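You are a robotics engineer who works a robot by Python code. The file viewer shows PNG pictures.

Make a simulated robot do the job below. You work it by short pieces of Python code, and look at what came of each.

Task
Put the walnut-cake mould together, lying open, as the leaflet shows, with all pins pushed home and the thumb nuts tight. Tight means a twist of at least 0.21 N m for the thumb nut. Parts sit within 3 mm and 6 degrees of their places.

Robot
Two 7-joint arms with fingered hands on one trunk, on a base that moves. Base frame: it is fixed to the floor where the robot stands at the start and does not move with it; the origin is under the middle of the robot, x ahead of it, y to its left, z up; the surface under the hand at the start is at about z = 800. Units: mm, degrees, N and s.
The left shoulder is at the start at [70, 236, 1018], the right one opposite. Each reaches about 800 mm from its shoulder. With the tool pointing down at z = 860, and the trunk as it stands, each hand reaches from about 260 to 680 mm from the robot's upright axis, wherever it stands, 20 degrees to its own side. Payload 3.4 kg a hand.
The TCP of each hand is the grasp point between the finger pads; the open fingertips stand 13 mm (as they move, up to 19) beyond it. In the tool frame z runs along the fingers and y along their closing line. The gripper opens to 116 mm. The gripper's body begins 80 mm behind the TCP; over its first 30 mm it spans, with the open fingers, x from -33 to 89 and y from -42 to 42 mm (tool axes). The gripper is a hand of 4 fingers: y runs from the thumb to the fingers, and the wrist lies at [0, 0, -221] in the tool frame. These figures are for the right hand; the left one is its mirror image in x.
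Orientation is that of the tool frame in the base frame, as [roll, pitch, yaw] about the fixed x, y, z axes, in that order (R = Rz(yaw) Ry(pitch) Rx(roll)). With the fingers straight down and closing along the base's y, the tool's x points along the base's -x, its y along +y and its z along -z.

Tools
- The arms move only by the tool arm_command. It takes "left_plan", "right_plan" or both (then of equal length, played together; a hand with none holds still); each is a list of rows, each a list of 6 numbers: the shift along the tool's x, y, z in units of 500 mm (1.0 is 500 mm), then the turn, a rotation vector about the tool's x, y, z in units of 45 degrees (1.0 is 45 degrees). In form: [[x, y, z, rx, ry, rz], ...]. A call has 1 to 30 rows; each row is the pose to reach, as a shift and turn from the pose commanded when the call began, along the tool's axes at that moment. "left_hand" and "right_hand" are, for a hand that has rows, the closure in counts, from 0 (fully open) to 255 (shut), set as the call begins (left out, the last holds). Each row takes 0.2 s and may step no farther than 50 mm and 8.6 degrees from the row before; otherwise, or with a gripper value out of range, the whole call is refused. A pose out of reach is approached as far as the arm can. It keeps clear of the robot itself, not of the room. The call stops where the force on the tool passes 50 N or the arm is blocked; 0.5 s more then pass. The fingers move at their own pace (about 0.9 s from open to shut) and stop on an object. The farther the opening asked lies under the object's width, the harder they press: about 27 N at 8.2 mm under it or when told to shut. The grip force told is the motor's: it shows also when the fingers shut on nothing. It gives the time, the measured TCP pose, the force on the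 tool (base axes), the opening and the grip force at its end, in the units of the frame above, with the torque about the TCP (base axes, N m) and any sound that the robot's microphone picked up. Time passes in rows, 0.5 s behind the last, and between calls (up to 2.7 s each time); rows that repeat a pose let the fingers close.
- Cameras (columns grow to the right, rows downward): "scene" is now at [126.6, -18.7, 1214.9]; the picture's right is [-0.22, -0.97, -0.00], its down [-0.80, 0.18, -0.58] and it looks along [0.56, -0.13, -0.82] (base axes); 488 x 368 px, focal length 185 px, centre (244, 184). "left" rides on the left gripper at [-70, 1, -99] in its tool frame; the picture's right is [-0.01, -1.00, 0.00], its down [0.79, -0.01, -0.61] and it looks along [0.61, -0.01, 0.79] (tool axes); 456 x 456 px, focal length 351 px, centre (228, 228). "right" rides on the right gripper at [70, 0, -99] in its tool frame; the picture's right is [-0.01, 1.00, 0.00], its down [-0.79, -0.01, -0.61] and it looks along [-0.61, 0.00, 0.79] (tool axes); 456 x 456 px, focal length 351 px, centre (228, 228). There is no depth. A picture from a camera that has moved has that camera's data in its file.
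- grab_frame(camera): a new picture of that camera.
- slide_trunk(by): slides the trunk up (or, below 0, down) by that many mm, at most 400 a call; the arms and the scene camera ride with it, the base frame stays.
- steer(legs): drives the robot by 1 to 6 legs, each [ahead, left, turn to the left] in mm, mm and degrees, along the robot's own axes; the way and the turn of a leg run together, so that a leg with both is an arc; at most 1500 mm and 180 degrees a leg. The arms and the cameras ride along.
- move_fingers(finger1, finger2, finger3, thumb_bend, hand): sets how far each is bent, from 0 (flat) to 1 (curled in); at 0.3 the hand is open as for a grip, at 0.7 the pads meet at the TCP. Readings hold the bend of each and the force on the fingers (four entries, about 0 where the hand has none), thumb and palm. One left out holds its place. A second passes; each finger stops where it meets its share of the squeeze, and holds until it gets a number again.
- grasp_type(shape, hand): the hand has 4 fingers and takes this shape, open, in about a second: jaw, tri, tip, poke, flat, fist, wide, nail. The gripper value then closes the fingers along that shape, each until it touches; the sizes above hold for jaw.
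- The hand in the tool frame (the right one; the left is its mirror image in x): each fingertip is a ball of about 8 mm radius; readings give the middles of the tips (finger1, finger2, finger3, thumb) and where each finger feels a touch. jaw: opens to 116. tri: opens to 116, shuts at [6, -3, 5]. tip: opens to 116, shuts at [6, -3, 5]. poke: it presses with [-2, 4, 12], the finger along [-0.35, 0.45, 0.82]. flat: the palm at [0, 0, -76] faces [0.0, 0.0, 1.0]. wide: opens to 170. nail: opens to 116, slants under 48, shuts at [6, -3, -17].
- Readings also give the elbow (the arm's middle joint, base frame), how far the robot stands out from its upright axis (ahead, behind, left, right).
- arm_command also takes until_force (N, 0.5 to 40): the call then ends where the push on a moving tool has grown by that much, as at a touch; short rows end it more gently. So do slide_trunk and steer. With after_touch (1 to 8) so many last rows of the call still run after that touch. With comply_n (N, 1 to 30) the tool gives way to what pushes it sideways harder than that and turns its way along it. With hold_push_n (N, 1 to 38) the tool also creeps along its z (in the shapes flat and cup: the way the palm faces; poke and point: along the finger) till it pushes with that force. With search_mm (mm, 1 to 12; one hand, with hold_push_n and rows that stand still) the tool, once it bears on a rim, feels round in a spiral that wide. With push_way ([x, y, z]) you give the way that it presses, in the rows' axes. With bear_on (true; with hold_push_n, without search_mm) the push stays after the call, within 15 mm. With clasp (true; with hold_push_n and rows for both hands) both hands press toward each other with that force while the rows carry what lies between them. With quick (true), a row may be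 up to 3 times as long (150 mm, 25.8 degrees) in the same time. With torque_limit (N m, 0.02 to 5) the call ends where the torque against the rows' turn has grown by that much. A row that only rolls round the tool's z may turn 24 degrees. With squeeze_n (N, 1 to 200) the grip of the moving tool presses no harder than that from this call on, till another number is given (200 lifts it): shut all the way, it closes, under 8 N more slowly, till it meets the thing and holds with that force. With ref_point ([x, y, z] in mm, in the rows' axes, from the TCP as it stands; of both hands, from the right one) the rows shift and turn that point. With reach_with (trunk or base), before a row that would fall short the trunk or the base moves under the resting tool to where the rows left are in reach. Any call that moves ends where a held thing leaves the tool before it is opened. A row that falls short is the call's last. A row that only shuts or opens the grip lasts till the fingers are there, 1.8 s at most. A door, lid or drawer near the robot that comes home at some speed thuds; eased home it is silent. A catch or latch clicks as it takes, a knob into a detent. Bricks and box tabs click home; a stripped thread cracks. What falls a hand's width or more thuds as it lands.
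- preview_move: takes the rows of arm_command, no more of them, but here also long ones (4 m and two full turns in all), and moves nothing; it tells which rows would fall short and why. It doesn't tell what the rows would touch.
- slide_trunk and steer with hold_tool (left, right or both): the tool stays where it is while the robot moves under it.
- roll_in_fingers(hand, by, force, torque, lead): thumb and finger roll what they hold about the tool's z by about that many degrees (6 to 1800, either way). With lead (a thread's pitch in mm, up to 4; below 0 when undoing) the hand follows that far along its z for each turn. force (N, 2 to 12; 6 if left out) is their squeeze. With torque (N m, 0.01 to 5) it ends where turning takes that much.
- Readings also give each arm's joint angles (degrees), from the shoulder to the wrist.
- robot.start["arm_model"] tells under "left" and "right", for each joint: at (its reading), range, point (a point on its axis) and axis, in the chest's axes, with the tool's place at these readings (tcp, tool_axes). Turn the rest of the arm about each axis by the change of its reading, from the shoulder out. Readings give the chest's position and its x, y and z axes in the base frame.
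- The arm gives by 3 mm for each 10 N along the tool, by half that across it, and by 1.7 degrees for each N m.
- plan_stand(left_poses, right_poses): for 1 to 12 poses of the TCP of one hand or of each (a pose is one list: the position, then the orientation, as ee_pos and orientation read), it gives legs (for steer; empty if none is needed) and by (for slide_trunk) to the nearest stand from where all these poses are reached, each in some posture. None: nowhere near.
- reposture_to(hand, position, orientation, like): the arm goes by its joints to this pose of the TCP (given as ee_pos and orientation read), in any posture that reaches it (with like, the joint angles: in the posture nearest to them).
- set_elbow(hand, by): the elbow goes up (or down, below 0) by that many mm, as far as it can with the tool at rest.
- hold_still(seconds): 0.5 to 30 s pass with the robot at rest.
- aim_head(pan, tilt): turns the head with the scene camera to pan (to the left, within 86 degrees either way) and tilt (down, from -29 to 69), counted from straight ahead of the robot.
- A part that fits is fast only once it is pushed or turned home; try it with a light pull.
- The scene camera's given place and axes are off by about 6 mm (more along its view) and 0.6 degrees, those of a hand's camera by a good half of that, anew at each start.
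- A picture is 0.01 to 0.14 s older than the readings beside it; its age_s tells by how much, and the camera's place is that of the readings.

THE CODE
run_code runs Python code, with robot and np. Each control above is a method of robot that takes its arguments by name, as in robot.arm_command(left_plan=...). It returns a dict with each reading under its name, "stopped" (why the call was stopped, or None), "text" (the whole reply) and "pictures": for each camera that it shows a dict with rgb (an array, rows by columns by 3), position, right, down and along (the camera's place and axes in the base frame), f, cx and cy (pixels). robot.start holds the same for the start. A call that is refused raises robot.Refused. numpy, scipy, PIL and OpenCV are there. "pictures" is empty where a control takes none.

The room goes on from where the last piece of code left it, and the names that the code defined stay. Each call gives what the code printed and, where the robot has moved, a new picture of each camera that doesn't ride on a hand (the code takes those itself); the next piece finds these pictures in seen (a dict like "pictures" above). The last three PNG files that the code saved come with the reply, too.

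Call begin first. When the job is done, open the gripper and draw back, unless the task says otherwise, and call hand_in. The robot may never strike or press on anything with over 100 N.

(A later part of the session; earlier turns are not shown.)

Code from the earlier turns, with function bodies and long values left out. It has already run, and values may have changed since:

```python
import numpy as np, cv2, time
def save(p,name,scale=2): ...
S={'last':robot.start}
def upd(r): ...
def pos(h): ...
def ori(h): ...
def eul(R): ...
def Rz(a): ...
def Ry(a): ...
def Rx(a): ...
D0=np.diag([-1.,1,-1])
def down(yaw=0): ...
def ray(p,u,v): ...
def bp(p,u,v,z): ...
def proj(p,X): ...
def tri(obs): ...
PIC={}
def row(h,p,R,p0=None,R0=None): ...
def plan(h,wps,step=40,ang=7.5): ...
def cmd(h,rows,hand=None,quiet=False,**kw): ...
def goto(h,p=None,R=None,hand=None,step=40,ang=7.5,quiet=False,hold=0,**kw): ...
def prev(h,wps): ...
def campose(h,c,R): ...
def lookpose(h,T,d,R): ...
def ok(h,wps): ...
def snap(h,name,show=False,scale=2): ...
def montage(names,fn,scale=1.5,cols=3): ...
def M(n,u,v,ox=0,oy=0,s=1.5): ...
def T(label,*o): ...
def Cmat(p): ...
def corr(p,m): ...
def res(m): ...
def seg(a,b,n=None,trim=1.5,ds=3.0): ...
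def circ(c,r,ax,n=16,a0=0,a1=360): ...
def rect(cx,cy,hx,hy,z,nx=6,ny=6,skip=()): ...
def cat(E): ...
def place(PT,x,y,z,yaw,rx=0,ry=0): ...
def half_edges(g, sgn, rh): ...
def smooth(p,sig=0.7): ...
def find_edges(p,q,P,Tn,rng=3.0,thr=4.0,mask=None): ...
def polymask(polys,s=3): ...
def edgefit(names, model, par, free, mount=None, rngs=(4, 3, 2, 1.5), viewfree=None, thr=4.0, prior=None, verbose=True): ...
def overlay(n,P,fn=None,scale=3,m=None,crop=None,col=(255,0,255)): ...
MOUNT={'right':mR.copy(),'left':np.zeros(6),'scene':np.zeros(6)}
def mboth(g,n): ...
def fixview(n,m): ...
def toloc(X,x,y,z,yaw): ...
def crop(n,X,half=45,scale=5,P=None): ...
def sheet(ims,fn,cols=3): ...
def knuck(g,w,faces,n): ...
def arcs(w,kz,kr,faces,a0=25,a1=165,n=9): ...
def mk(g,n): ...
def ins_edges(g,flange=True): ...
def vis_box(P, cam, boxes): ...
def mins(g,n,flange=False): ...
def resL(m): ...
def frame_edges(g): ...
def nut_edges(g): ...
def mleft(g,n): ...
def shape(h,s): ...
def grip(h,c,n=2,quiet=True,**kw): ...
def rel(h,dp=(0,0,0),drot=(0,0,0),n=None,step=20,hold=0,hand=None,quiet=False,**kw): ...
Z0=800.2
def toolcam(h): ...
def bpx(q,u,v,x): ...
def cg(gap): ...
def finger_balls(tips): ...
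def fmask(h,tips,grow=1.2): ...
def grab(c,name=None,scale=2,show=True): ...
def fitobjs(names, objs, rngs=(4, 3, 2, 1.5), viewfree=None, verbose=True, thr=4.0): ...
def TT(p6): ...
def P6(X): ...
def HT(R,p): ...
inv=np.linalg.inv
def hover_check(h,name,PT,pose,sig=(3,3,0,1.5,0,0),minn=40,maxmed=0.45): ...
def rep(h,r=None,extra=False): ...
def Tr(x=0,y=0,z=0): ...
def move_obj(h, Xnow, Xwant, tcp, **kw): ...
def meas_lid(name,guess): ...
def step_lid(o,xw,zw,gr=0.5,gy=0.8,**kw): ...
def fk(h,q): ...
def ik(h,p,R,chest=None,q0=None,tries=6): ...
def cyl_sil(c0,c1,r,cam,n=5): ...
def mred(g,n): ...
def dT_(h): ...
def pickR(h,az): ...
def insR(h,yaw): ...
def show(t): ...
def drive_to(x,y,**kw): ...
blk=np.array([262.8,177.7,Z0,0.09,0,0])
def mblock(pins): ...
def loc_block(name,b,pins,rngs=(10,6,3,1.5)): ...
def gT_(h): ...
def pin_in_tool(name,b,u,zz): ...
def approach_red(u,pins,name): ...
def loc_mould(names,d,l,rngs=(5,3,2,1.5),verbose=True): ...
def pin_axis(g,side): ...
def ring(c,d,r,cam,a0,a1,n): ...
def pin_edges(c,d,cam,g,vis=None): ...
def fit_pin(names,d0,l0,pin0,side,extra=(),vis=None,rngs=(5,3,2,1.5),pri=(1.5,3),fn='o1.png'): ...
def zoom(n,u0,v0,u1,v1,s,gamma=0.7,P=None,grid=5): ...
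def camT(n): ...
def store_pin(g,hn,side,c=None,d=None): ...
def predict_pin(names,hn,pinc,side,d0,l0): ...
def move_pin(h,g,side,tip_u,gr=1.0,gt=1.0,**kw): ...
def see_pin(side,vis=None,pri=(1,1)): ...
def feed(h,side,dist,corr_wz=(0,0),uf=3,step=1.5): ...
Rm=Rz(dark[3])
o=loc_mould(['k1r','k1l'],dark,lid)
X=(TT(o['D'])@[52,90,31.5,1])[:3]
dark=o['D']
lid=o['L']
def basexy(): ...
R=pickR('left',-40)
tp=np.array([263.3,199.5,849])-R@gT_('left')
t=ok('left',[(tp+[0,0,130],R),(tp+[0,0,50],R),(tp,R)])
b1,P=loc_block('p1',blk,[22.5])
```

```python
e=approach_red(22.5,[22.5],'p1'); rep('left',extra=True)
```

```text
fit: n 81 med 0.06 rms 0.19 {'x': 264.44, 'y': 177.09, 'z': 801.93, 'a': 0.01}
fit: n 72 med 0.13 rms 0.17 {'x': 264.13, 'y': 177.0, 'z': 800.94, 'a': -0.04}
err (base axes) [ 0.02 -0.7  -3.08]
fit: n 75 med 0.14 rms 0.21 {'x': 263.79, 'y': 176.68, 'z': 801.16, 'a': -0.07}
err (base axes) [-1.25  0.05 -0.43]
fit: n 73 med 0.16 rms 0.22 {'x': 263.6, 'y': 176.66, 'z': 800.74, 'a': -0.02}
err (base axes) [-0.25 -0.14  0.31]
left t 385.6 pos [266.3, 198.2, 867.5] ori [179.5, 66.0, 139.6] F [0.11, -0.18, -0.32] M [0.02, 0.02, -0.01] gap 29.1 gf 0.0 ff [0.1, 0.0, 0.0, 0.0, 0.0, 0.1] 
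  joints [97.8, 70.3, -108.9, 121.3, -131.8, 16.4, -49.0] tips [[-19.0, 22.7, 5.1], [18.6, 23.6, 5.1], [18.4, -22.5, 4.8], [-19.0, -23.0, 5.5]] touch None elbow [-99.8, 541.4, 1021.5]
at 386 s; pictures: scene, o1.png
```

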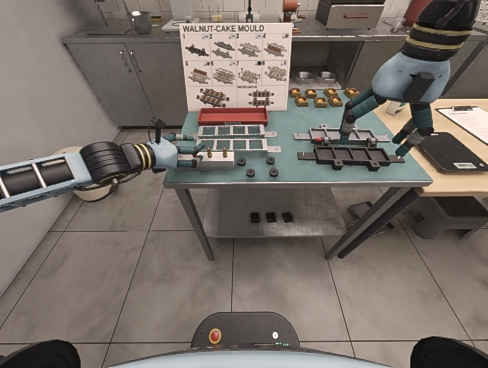

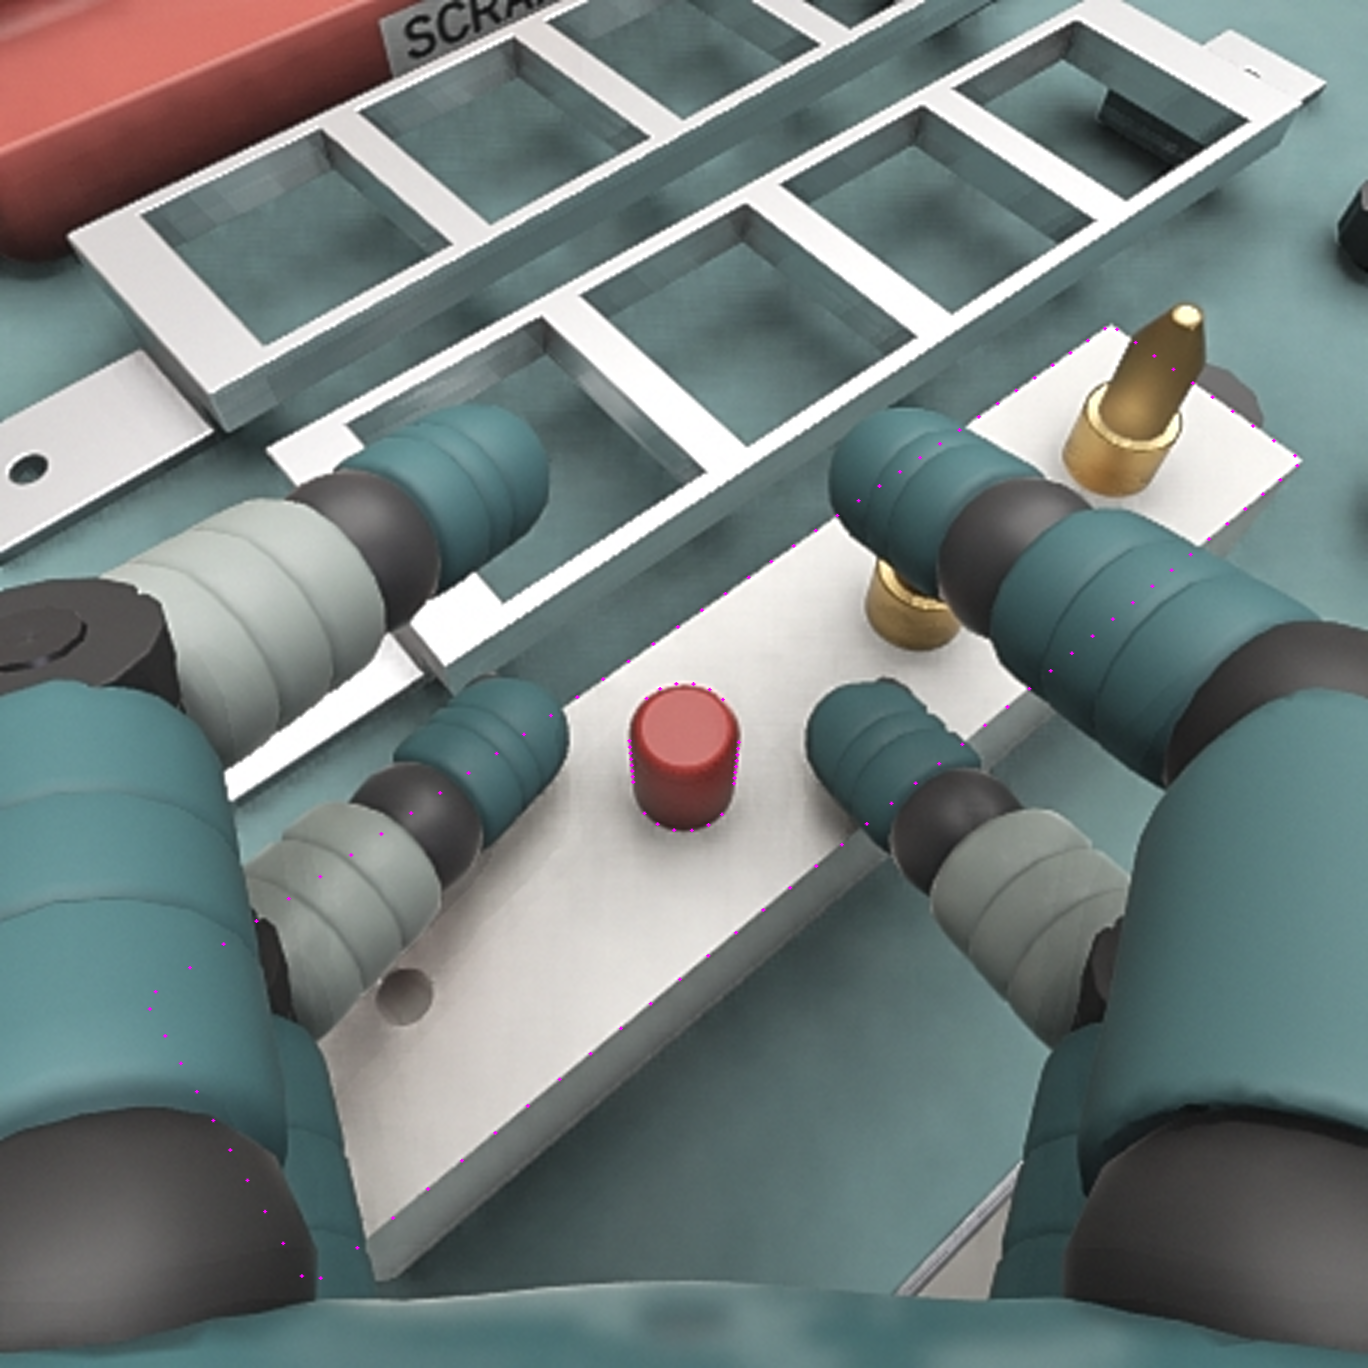

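```python
grip('left',255,6,quiet=False,squeeze_n=14)
rel('left',[0,0,8],n=4,hold=2)
rel('left',[0,0,40],n=14,hold=1)
p=snap('left','p5'); save(p,'o1.png',2)
ff=S['last']['left_finger forces']
if min(ff[1],ff[2])>8:
    rel('left',[0,0,60],step=20,quiet=True)
    RI=insR('left',dark[3])
    goto('left',[220,160,990],Rz(-30)@Ry(-20)@D0,quiet=True,ang=5)
    goto('left',[200,160,980],down(45),quiet=True,ang=6)
    goto('left',[160,180,960],RI,ang=6)
    drive_to(-100,-250)
    p=snap('left','p6'); o=loc_mould(['p6'],dark,lid); overlay('p6',o['_P'],'o2.png',2); rep('left',extra=True)
```

```text
left t 387.7 pos [266.5, 198.0, 867.5] ori [179.4, 66.0, 139.5] F [0.13, -0.1, -0.01] M [-0.03, -0.03, 0.02] gap 0.5 gf 14.2 ff [0.0, 12.7, 12.8, 0.0, 0.1, 0.0] 
left t 389.0 pos [266.3, 197.4, 878.4] ori [179.4, 65.9, 139.4] F [0.32, -0.13, -0.6] M [0.02, -0.01, 0.0] gap 0.4 gf 14.1 ff [0.1, 12.7, 12.9, 0.0, 0.1, 0.1] 
left t 392.2 pos [264.8, 197.5, 917.7] ori [179.3, 65.9, 139.4] F [-0.7, 0.1, -0.6] M [0.01, -0.02, -0.01] gap 0.4 gf 14.1 ff [0.0, 12.5, 13.0, 0.0, 0.0, 0.0] 
left t 401.7 pos [158.2, 179.5, 960.8] ori [179.9, -23.9, -92.9] F [0.0, 0.4, -0.3] M [0.0, 0.0, 0.0] gap 0.1 gf 14.2 ff [0.0, 12.4, 12.3, 0.0, 0.1, 0.0] 
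base [-99.8, -254.6, -0.2] stands [514.0, 263.0, 495.0, 513.0] None
mould [ 292.75 -289.38   -3.14] rel [104.17   0.04   0.14] n 314 med 0.17
left t 415.1 pos [345.3, -129.2, 959.3] ori [180.0, -23.9, -93.0] F [-0.18, -0.27, -0.2] M [0.03, -0.04, 0.0] gap 0.1 gf 13.9 ff [0.0, 12.4, 12.3, 0.0, 0.1, 0.0] 
  joints [135.1, 47.2, -119.9, 102.5, -43.0, 73.1, 41.5] tips [[-18.6, 6.3, 4.1], [18.9, 12.5, 3.6], [18.8, -11.2, 3.7], [-19.1, -2.7, 3.5]] touch [None, [19.2, 7.6, 2.6], [19.3, -5.9, 3.0], None] elbow [123.8, 166.3, 1153.5]
at 415 s; pictures: scene, o1.png, o2.png
```

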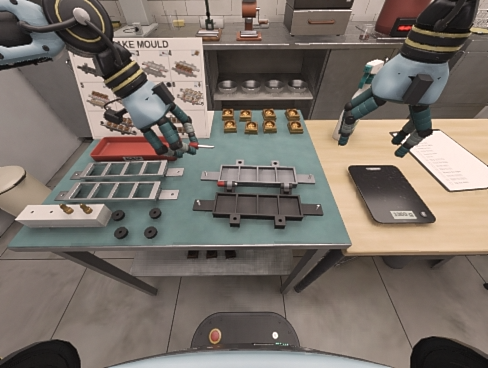

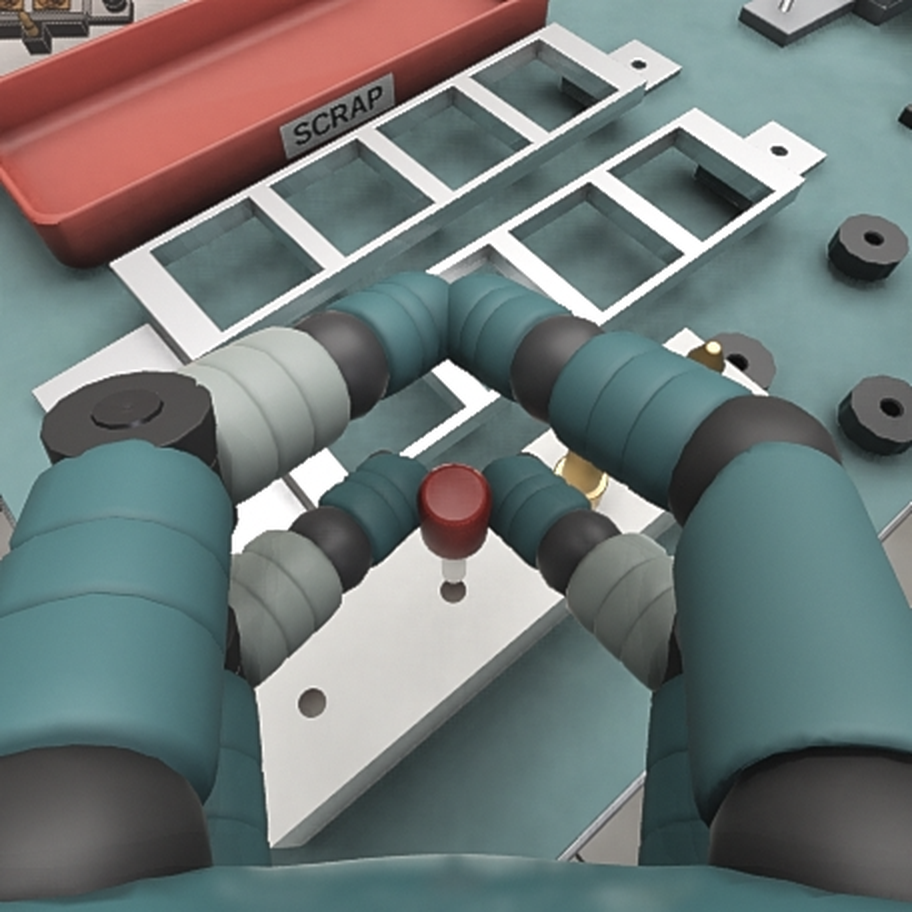

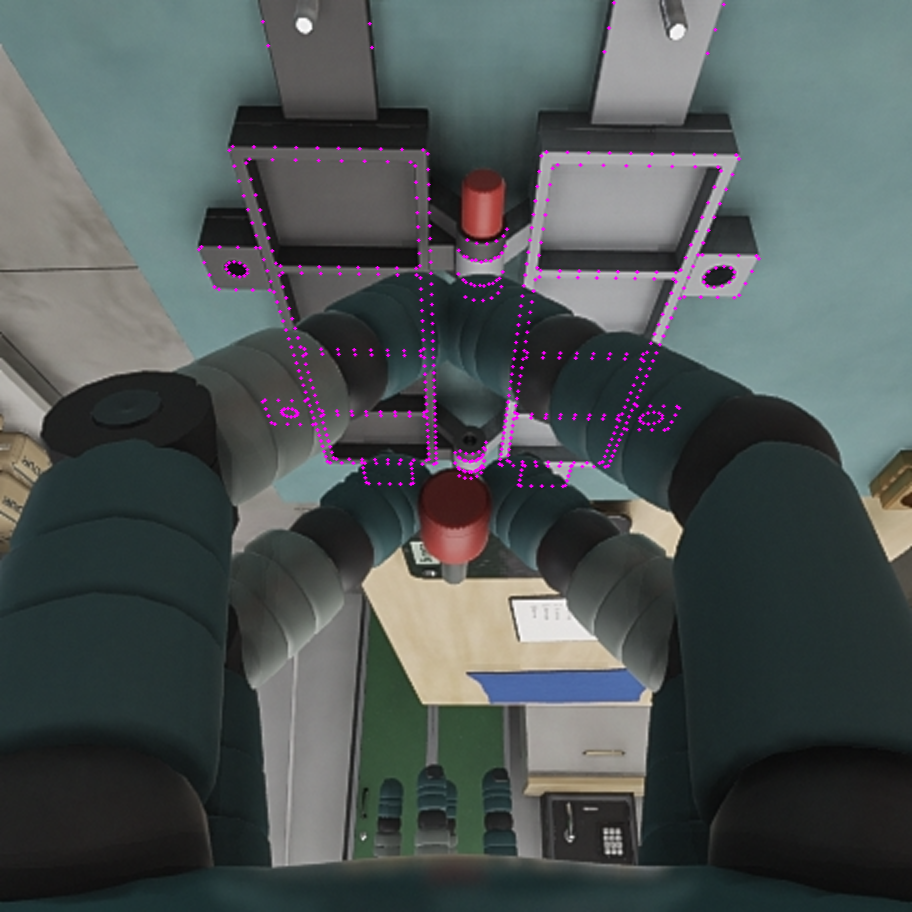

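```python
def red_blob(n,box=(195,215,265,300)):
    im=PIC[n]['rgb'][box[1]:box[3],box[0]:box[2]].astype(float); w=np.clip((im[...,0]-im[...,1])/(im.sum(-1)+30)*10-0.3,0,1)
    yy,xx=np.mgrid[box[1]:box[3],box[0]:box[2]]+.5
    col=w[:,(w.sum(0).argmax()-3):(w.sum(0).argmax()+4)].mean(1); rows=np.where(col>0.5)[0]
    return np.array([(w*xx).sum()/w.sum(),(w*yy).sum()/w.sum(),w.sum(),rows[0]+box[1],rows[-1]+box[1]+1])
g=(TT(dark)@[52,162,31.5+14,1])[:3]
def both(pl,Rl_,pr,Rr,n=None,step=35,**kw):
    a=plan('left',[(pl,Rl_)],step); b=plan('right',[(pr,Rr)],step); n=n or max(len(a),len(b))
    def lin(h,p,R):
        r=np.array(row(h,p,R)); return [[float(v) for v in r*i/n] for i in range(1,n+1)]
    r=upd(robot.arm_command(left_plan=lin('left',pl,Rl_),right_plan=lin('right',pr,Rr),**kw)); rep('left'); rep('right'); return r
shape('right','wide')
both(g-RI@gT_('left')+[0,0,12],RI,np.array([420,-262,915.]),down(130))
both(g-RI@gT_('left'),RI,np.array([418,-250,892.]),down(130),n=3)
snap('right','q1r'); grab('left','q1l',show=False)
for n in ('p5','p6','q1l','q2l'): print(n,red_blob(n))
o=loc_mould(['q1r','q1l'],dark,lid)
for n,v in zip(['q1r','q1l'],o['_views']):
    q=corr(PIC[n],MOUNT[PIC[n]['cam']]+v); q['cam']='fixed'; q['mask']=None; PIC[n+'*']=q
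uv=proj(PIC['q1r*'],(TT(dark)@[52,142,46,1])[:3]).astype(int)
sheet([zoom('q1r*',uv[0]-38,uv[1]-32,uv[0]+32,uv[1]+38,10),zoom('q1l*',195,225,265,295,10)],'o1.png',2)
```

```text
left t 418.3 pos [353.6, -111.4, 853.4] ori [180.0, -23.9, -93.0] F [-0.6, 0.2, 0.1] M [-0.01, 0.02, 0.01] gap 0.1 gf 14.0 ff [0.0, 12.3, 11.7, 0.0, 0.1, 0.0] 
right t 418.3 pos [417.6, -262.7, 915.5] ori [-179.9, -0.2, -50.1] F [-0.1, -0.5, 0.1] M [0.05, 0.0, -0.02] gap 166.8 gf 0.1 ff [0.0, 0.1, 0.0, 0.0, 0.0, 0.0] 
left t 420.2 pos [354.8, -111.4, 842.3] ori [179.8, -24.0, -93.5] F [-0.1, 0.2, 0.1] M [0.01, -0.01, 0.0] gap 0.0 gf 14.2 ff [0.1, 0.0, 0.0, 0.1, 0.0, 0.0] 
right t 420.2 pos [420.4, -249.6, 893.9] ori [179.8, 0.2, -50.0] F [0.4, 0.8, -0.8] M [0.01, -0.03, 0.0] gap 166.8 gf 0.1 ff [0.0, 0.0, 0.0, 0.0, 0.0, 0.1] 
p5 [ 227.75  254.43 1355.13  232.    279.  ]
p6 [ 227.55  258.43 1445.82  235.    282.  ]
q1l [223.72 269.44 577.12 269.   293.  ]
q2l [ 230.44  257.97 1521.01  233.    283.  ]
mould [ 292.69 -288.92   -3.28] rel [104.28   0.12   0.22] n 601 med 0.17
at 421 s; pictures: scene, o1.png
```

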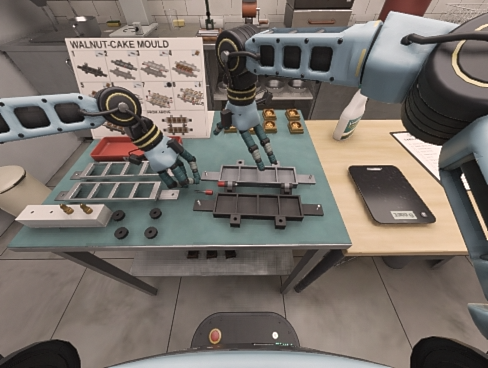

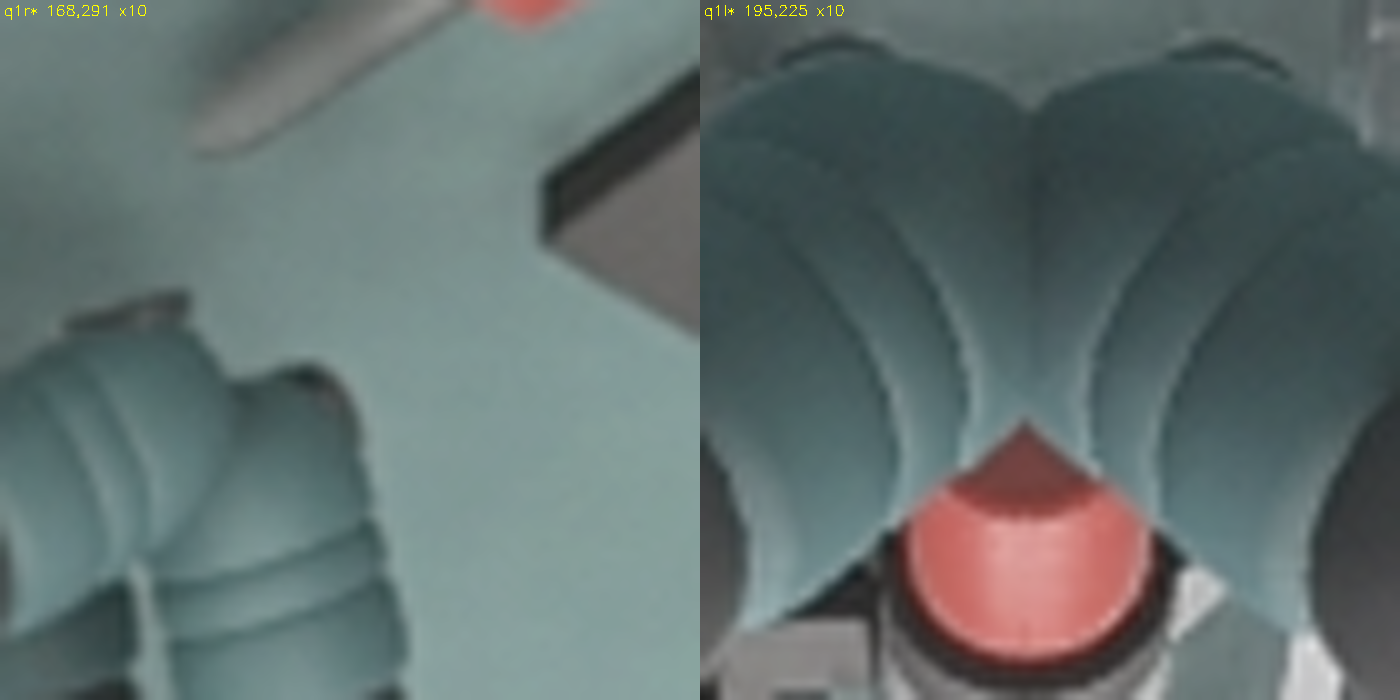

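```python
print([l for l in S['last']['text'].split('\n') if 'sound' in l])
rel('left',[0,25,70],step=15)
snap('right','d1',show=True,scale=3); grab('left','d2',2)
```

```text
[]
left t 422.2 pos [354.5, -86.4, 912.4] ori [-179.9, -24.1, -93.3] F [0.9, 0.3, -0.9] M [0.02, 0.0, -0.05] gap 0.0 gf 14.1 ff [0.1, 0.0, 0.0, 0.0, 0.0, 0.1]
at 423 s; pictures: scene, d1.png, d2.png
```

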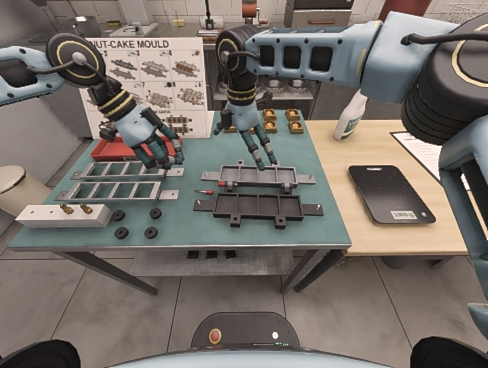

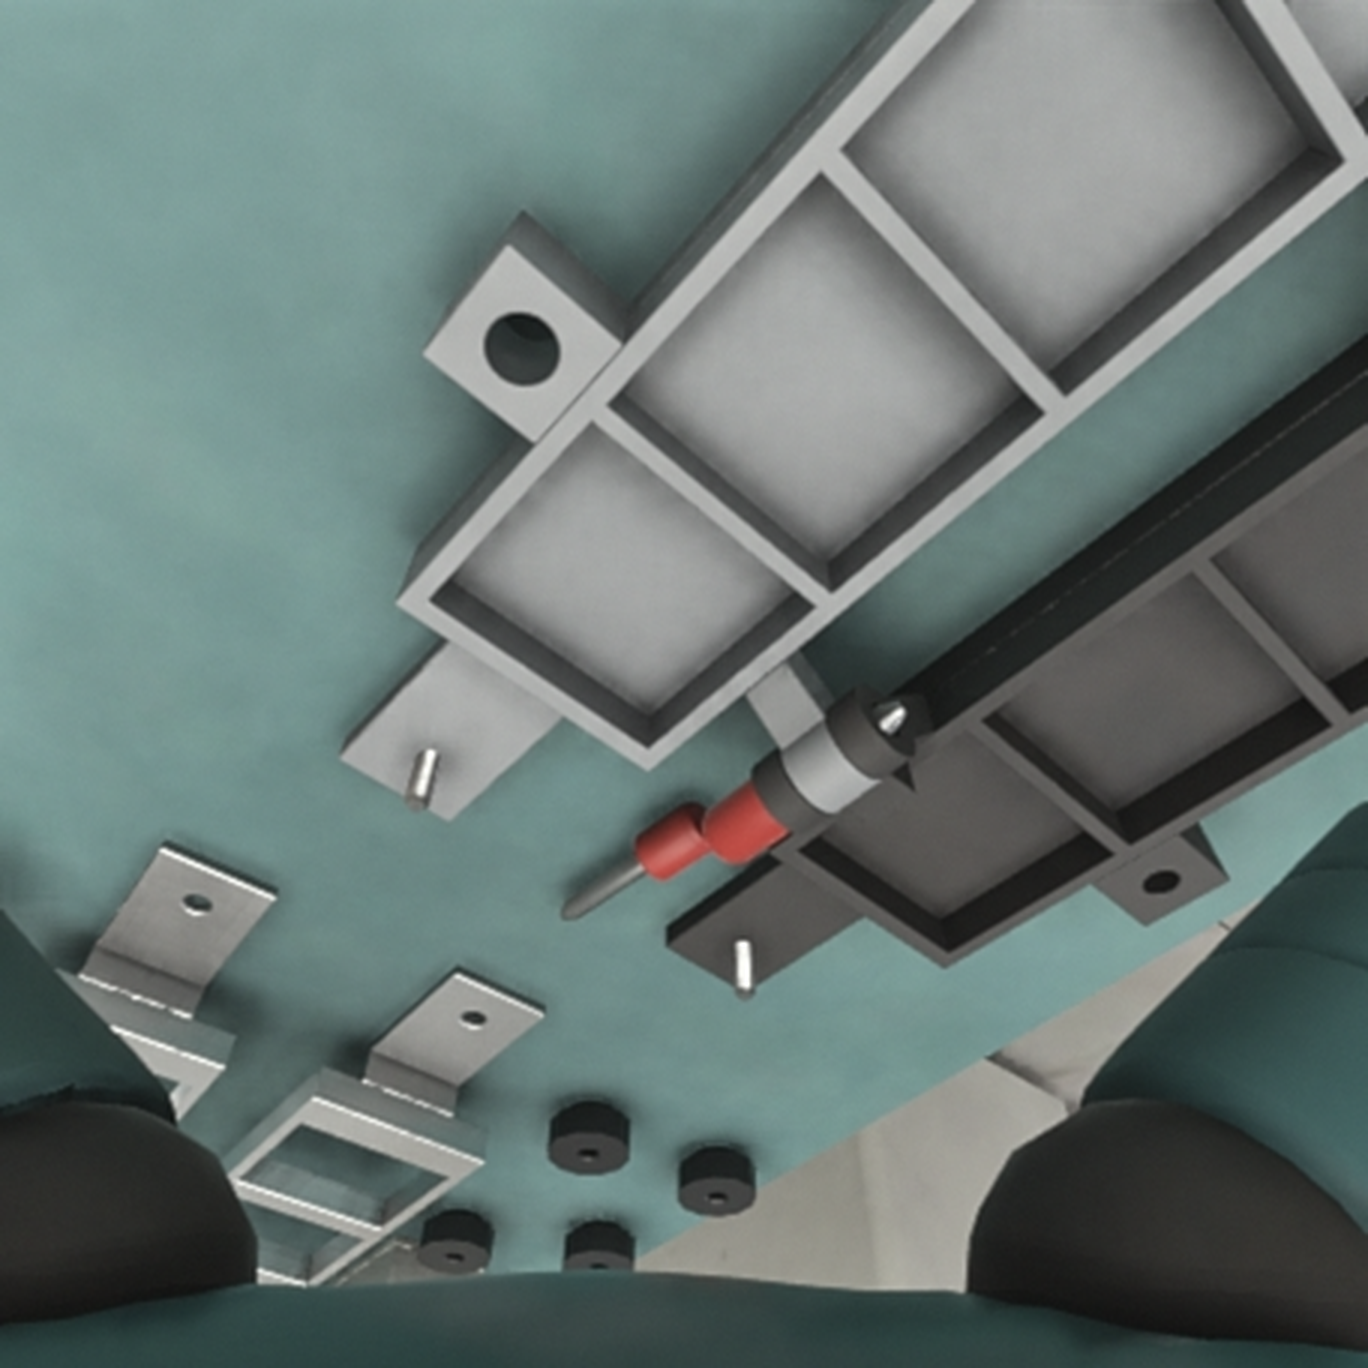

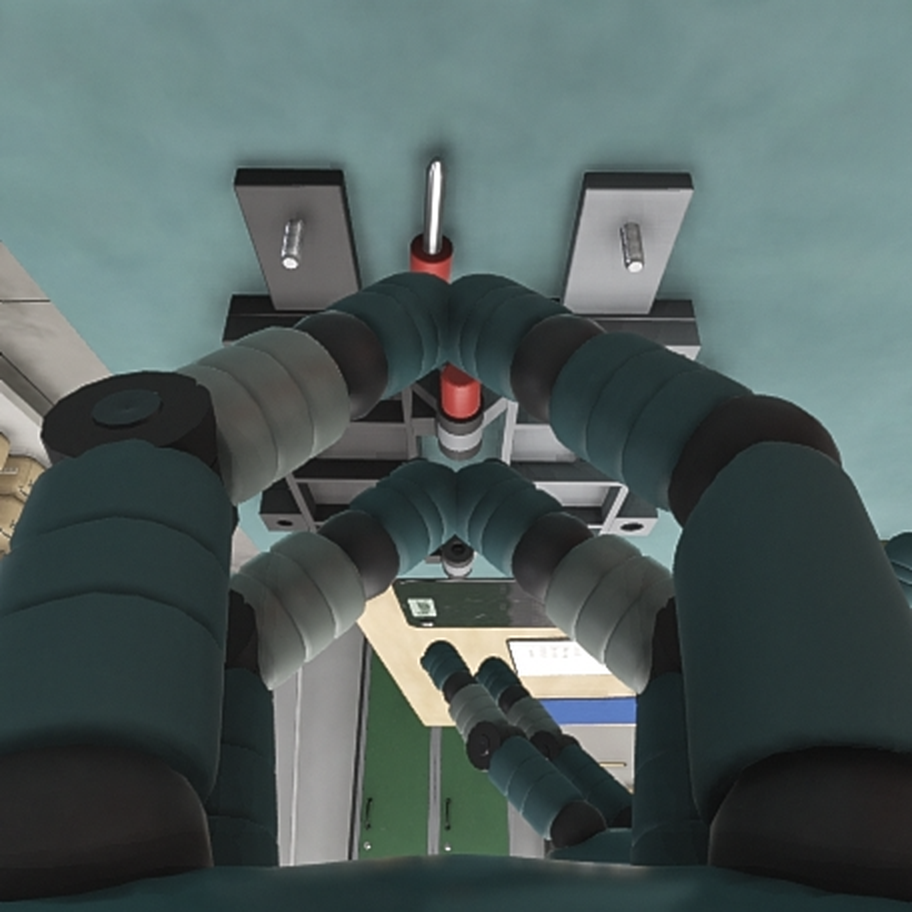

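```python
shape('left','wide')
goto('left',[400,-110,890],down(35),until_force=6)
snap('left','d3'); grab('right','d4',show=False)
def refine(names):
    o=loc_mould(names,dark,lid)
    for n,v in zip(names,o['_views']):
        q=corr(PIC[n],MOUNT[PIC[n]['cam']]+v); q['cam']='fixed'; q['mask']=None; PIC[n+'*']=q
    return o
o=refine(['d3','d4','d2'])
X=(TT(dark)@[42,148,6,1])[:3]; ims=[]
for n in ('d3*','d4*'):
    uv=proj(PIC[n],X).astype(int); ims.append(zoom(n,uv[0]-50,uv[1]-50,uv[0]+50,uv[1]+50,7))
sheet(ims,'o1.png',2)
```

```text
left t 426.8 pos [398.8, -106.3, 892.8] ori [-179.1, -1.5, -141.6] F [-1.7, 4.2, 0.2] M [-0.05, 0.03, 0.31] gap 169.2 gf 0.1 ff [0.0, 0.0, 0.0, 0.0, 0.0, 0.0] STOP: stopped in row 8 (left hand): the force on the tool changed by as much as was asked (hand on the other arm); the commanded pose now lies on the row's line, as far along as the tool got
mould [ 292.66 -288.47   -3.15] rel [104.21   0.     0.14] n 946 med 0.14
at 427 s; pictures: scene, o1.png
```

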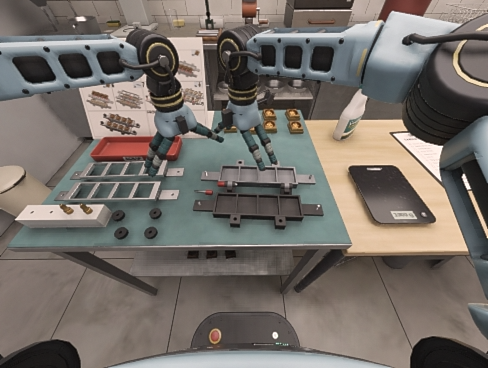

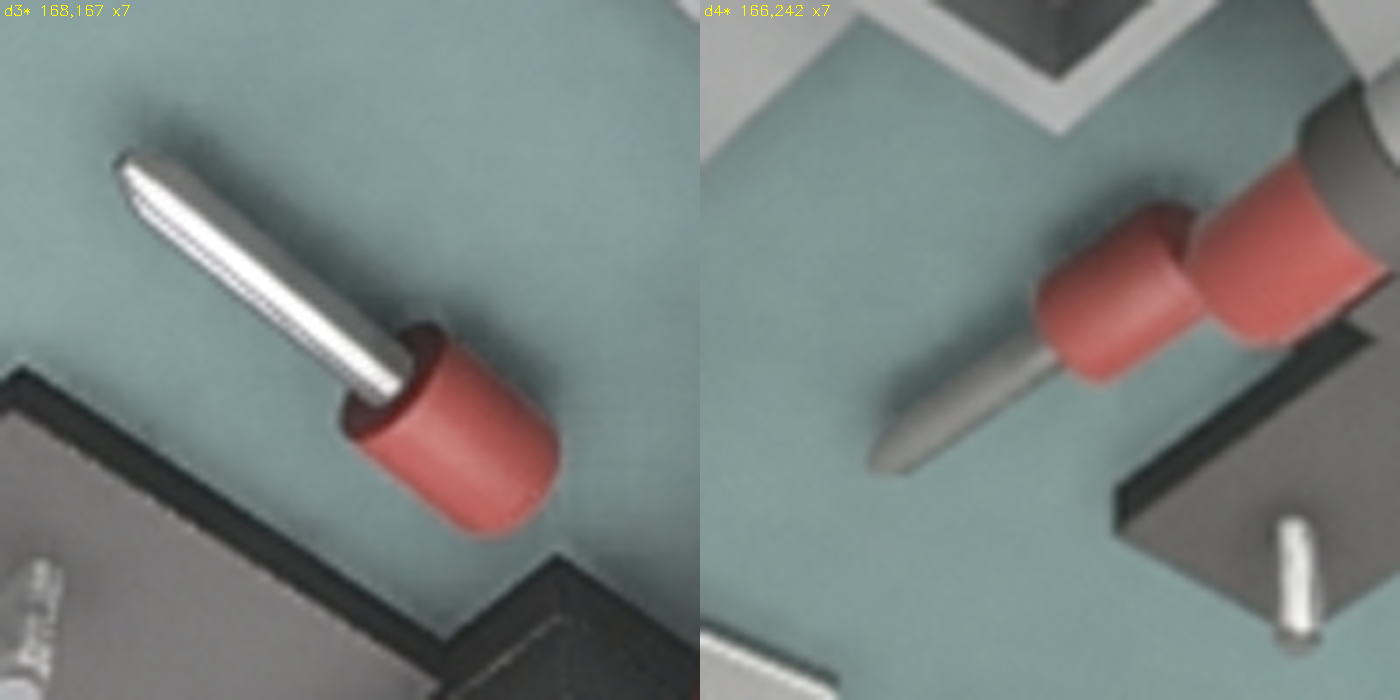

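```python
rel('left',[0,40,15],step=15)
Xi=inv(TT(o['D']))
B,e=tri([(PIC['d3*'],185.7,190.1),(PIC['d4*'],190.9,308.7)]); print(e); B=(Xi@np.append(B,1))[:3]; print('tip',B)
A=(Xi@np.append(bp(PIC['d3*'],224.1,221.4,Z0+6.95),1))[:3]; print('shoulder',A,np.linalg.norm(B-A)); d=(B-A)/np.linalg.norm(B-A); print(np.degrees(np.arcsin(d)))
pg=fit_pin(['d3','d4'],dark,lid,dict(pw=A[0],pu=A[1],pz=A[2],pa=np.degrees(np.arcsin(d[0])),pe=np.degrees(np.arcsin(d[2]))),-1,rngs=(1.5,1.2,1.0))
print(pg['c'],pg['tip'])
def hand_balls(h,p,R,tips):
    B=finger_balls(tips); s=1 if h=='right' else -1
    body=[(0,y,z,34) for y in (-12,12) for z in (-105,-135)]+[(0,0,z,48) for z in (-170,-200,-230)]+[(s*70,0,-102,20),(s*50,0,-112,16)]
    B=np.vstack([B,body]); return np.column_stack([B[:,:3]@R.T+p,B[:,3]])
def tips_for(gap,wide=False):
    y,z=(94,-13) if wide else (gap/2+8,5)
    return [(19,y,z),(-19,y,z),(-19,-y,z),(19,-y,z)]
def hh_clear(pl,Rl_,tl,pr,Rr,tr):
    a=hand_balls('left',np.array(pl),Rl_,tl); b=hand_balls('right',np.array(pr),Rr,tr)
    return (np.linalg.norm(a[:,None,:3]-b[None,:,:3],axis=2)-a[:,None,3]-b[None,:,3]).min()
# boxes of the mould in the dark half's frame: (name,centre,half)
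def mould_boxes(inserts=False,frames=False):
    Bx=[]
    for w0,s,t in ((0,-1,'dark'),(104,1,'lid')):
        Bx+=[(t,(w0,0,10),(33,111,10)),(t+' ears',(w0,0,3),(16,167,3))]
        for k in (-1,1): Bx+=[(t+' lug',(w0+s*45,k*54,10),(12,12,10.3)),(t+' stud',(w0,k*152,12),(2.6,2.6,12))]
        if frames: Bx+=[(t+' frame',(w0,0,25),(29.5,117.7,6))]
    for k in (-1,1): Bx+=[('knuckle',(52,k*75,31.5),(8.5,14.5,8.7)),('stop',(38,k*75,22),(5,6.5,12)),('pinhead',(52,k*98.5,31.5),(7,9,7))]
    return Bx
def mould_clear(h,p,R,tips,skip=(),**kw):
    b=hand_balls(h,np.array(p),R,tips); P=(b[:,:3]-dark[:3])@Rz(dark[3]); out={}
    for n,c,hf in mould_boxes(**kw):
        if n in skip: continue
        dd=np.linalg.norm(np.maximum(np.abs(P-c)-hf,0),axis=1)-b[:,3]; out[n]=min(out.get(n,99),round(float(dd.min()),1))
    out['table']=round(float((P[:,2]-b[:,3]).min()),1)
    return {k:v for k,v in out.items() if v<10}
gw=(TT(dark)@np.append(pg['c']-pg['d']*10,1))[:3]
for beta in (20,25,30,35):
    R=Rz(dark[3]-pg['pa'])@Rx(beta)@down(90); tp=gw-R@[19,0,4.8]
    Ri=Rz(dark[3])@Rx(beta-pg['pe'])@down(90); ti=(TT(dark)@[52,-99.5,31.5,1])[:3]-Ri@[19,0,4.8]
    print(beta,R[:,2],mould_clear('right',tp,R,tips_for(21)),mould_clear('right',ti,Ri,tips_for(8),skip=('pinhead',)),show(ik('right',tp,R)))
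```

```text
left t 428.6 pos [397.6, -69.2, 906.8] ori [-179.1, -1.7, -142.1] F [0.5, -0.8, 0.2] M [-0.02, 0.0, 0.0] gap 169.2 gf 0.0 ff [0.0, 0.1, 0.0, 0.1, 0.1, 0.0] 
[array([-0.1,  0.1]), array([-0.1, -0.1])]
tip [ 44.37 175.97   5.5 ]
shoulder [ 42.9  142.84   6.95] 33.19914282610093
[ 2.53 86.44 -2.51]
mould [ 292.87 -288.27   -3.2 ] rel [104.2    0.02   0.15] n 746 med 0.13
fit: n 83 med 0.16 rms 0.29 {'pw': 42.25, 'pu': 142.48, 'pz': 6.23, 'pa': 6.36, 'pe': 3.58}
  head face [ -9.75 231.98 -25.27]  tip [ -6.1  264.71 -23.21] yaw 6.36 elev 3.58
[ 42.25 142.48   6.23] [ 45.9  175.21   8.29]
20 [ 0.06  0.34 -0.94] {'dark': 9.5, 'dark ears': -2.7, 'dark stud': 9.5, 'lid': 2.2, 'table': -2.6} {'dark': 5.3, 'lid': 5.3, 'knuckle': -4.0, 'stop': 1.8} [98, 10, -98, 89, -81, 64, 87] err 0.0 margin 33 elbow [241, -508, 1053]
25 [ 0.07  0.42 -0.91] {'dark': 7.4, 'dark ears': -2.9, 'dark stud': 9.9, 'lid': 0.3, 'pinhead': 9.8, 'table': -2.6} {'dark': 5.3, 'lid': 5.3, 'knuckle': -1.9, 'stop': 4.0} [97, 14, -97, 93, -83, 59, 88] err 0.0 margin 37 elbow [239, -527, 1047]
30 [ 0.08  0.49 -0.87] {'dark': 5.2, 'dark ears': -3.0, 'lid': -1.7, 'pinhead': 8.8, 'table': -2.6} {'dark': 5.3, 'lid': 5.3, 'knuckle': 0.8, 'stop': 6.6} [99, 18, -101, 97, -81, 51, 87] err 0.0 margin 41 elbow [235, -543, 1055]
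35 [ 0.09  0.57 -0.82] {'dark': 2.8, 'dark ears': -3.1, 'lid': -3.6, 'knuckle': 7.1, 'pinhead': 8.0, 'table': -2.6} {'dark': 5.3, 'lid': 5.3, 'knuckle': 2.5, 'stop': 9.2} [90, 22, -93, 100, -89, 52, 87] err 0.0 margin 44 elbow [233, -563, 1018]
at 429 s; pictures: scene, o1.png
```

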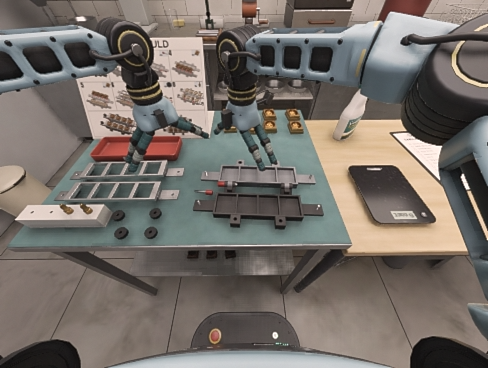

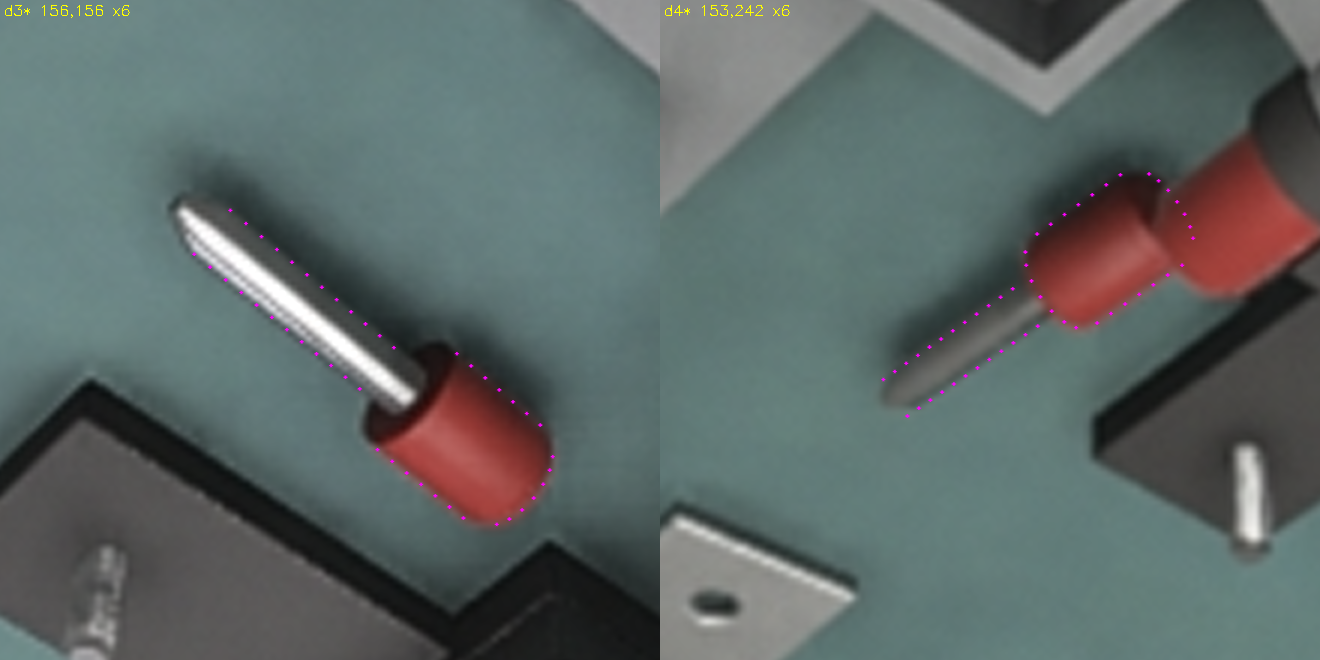

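```python
B,e=tri([(PIC['d3*'],185.7,190.1),(PIC['d4*'],190.9,308.7),(PIC['d2*'],218.2,80.0)]); print(e); B=(Xi@np.append(B,1))[:3]; print('tip',B)
A,e=tri([(PIC['d3*'],224.1,221.4),(PIC['d2*'],215.8,124.5)]); print(e); A=(Xi@np.append(A,1))[:3]; print('shoulder',A,np.linalg.norm(B-A)); d=(B-A)/np.linalg.norm(B-A); print(np.degrees(np.arcsin(d)))
rel('right',[0,-20,25],quiet=True)
shape('right','jaw')
grip('right',cg(50),3,squeeze_n=6)
for b in (0.63,0.7,0.8):
    r=upd(robot.move_fingers(finger1=b,thumb_bend=b,hand='right')); print(b,r['right_fingertips'],r['right_finger forces'],r['right_finger_gap'],r['right_finger_force'],r['right_bend'])
r=upd(robot.move_fingers(finger1=0.625,thumb_bend=0.625,hand='right')); print(r['right_fingertips'])
```

```text
[array([-0.2,  0.2]), array([ 0.2, -0. ]), array([ 0.5, -0.2])]
tip [ 44.46 176.14   5.42]
[array([0. , 0.4]), array([ 0.2, -0.3])]
shoulder [ 42.04 141.97   5.36] 34.251376396621524
[ 4.05 85.94  0.12]
0.63 [[18.9, 28.8, 4.9], [-18.6, 33.8, 4.4], [-19.1, -32.5, 4.1], [18.7, -19.6, 5.0]] [0.0, 0.1, 0.0, 0.0, 0.0, 0.0] 32.5 0.1 [0.56, 0.53, 0.53, 0.62]
0.7 [[19.4, 20.6, 5.7], [-18.6, 33.8, 4.4], [-19.1, -32.5, 4.1], [18.7, -8.2, 5.2]] [0.0, 0.0, 0.1, 0.0, 0.0, 0.0] 14.1 0.1 [0.61, 0.53, 0.53, 0.7]
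0.8 [[19.5, 15.2, 3.6], [-18.6, 33.8, 4.4], [-19.1, -32.5, 4.1], [19.1, 2.8, -1.4]] [0.0, 0.1, 0.0, 0.0, 0.1, 0.0] 0.0 0.1 [0.66, 0.53, 0.53, 0.78]
[[18.8, 19.4, 4.8], [-18.6, 33.8, 4.4], [-19.1, -32.5, 4.1], [19.3, -13.3, 3.4]]
at 437 s; pictures: scene
```

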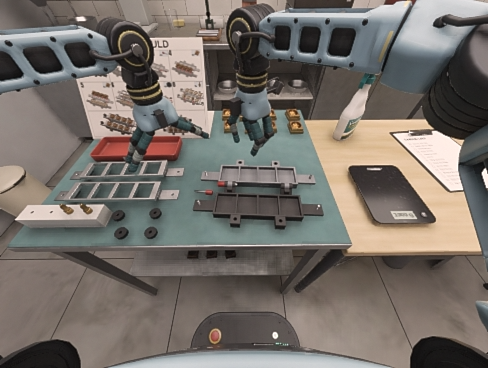

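```python
shape('right','jaw')
cpin=np.array([42.1,142.2,6.4]); dpin=Rz(-4)@[0,1,0]; gm=cpin-dpin*9.5+[1.0,0,1.2]
beta=31
Rp=Rz(dark[3]-3)@Rx(beta)@down(90); tp=(TT(dark)@np.append(gm,1))[:3]-Rp@[19,0,4.8]
Ri=Rz(dark[3])@Rx(beta)@down(90); ti=(TT(dark)@[52,-99,31.5+1,1])[:3]-Ri@[19,0,4.8]
for gap in (18,20): print(gap,mould_clear('right',tp,Rp,tips_for(gap)))
print(mould_clear('right',ti,Ri,tips_for(9),skip=('pinhead',)))
pL=np.array([420,-35,890.]); RL=down(50)
print('hands',hh_clear(pL,RL,tips_for(0,True),tp,Rp,tips_for(20)),hh_clear(pL,RL,tips_for(0,True),tp+[0,0,60],Rp,tips_for(20)))
pL2=np.array([410,-310,892.]); print(hh_clear(pL2,RL,tips_for(0,True),ti,Ri,tips_for(20)),show(ik('left',pL2,RL)),show(ik('right',ti,Ri)),show(ik('right',ti+[0,-50,0],Ri)))
goto('left',pL,RL,quiet=True)
print(ok('right',[(tp+[0,0,70],Rp),(tp,Rp)]))
goto('right',tp+[0,0,70],Rp,hand=cg(20),quiet=True,until_force=6)
goto('right',tp+[0,0,22],Rp,step=12,until_force=4)
snap('right','e1r',show=True); grab('left','e1l',2)
o=refine(['e1r','e1l'])
```

```text
18 {'dark': 4.0, 'dark ears': 0.4, 'lid': 1.0, 'table': -0.6}
20 {'dark': 4.0, 'dark ears': -0.4, 'lid': 1.0, 'table': -0.6}
{'dark': 5.9, 'lid': 5.9, 'knuckle': 2.2, 'stop': 9.4}
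hands 86.38355974527344 64.76291239688182
55.714508698319804 [110, -5, -104, 54, -65, 90, 17] err 0.0 margin 18 elbow [224, -68, 1103] [90, 61, -86, 113, -70, 68, 52] err 0.0 margin 31 elbow [125, -713, 1019] [90, 69, -87, 112, -67, 71, 44] err 0.0 margin 32 elbow [95, -731, 1020]
every row is in reach
right t 448.4 pos [344.4, -146.6, 847.2] ori [-179.9, 31.0, -95.8] F [0.5, 0.1, 0.2] M [0.0, -0.03, 0.02] gap 19.4 gf 0.0 ff [0.1, 0.1, 0.1, 0.0, 0.0, 0.0] 
mould [ 292.47 -288.42   -3.34] rel [104.4    0.35   0.25] n 297 med 0.24
at 449 s; pictures: scene, e1r.png, e1l.png
```

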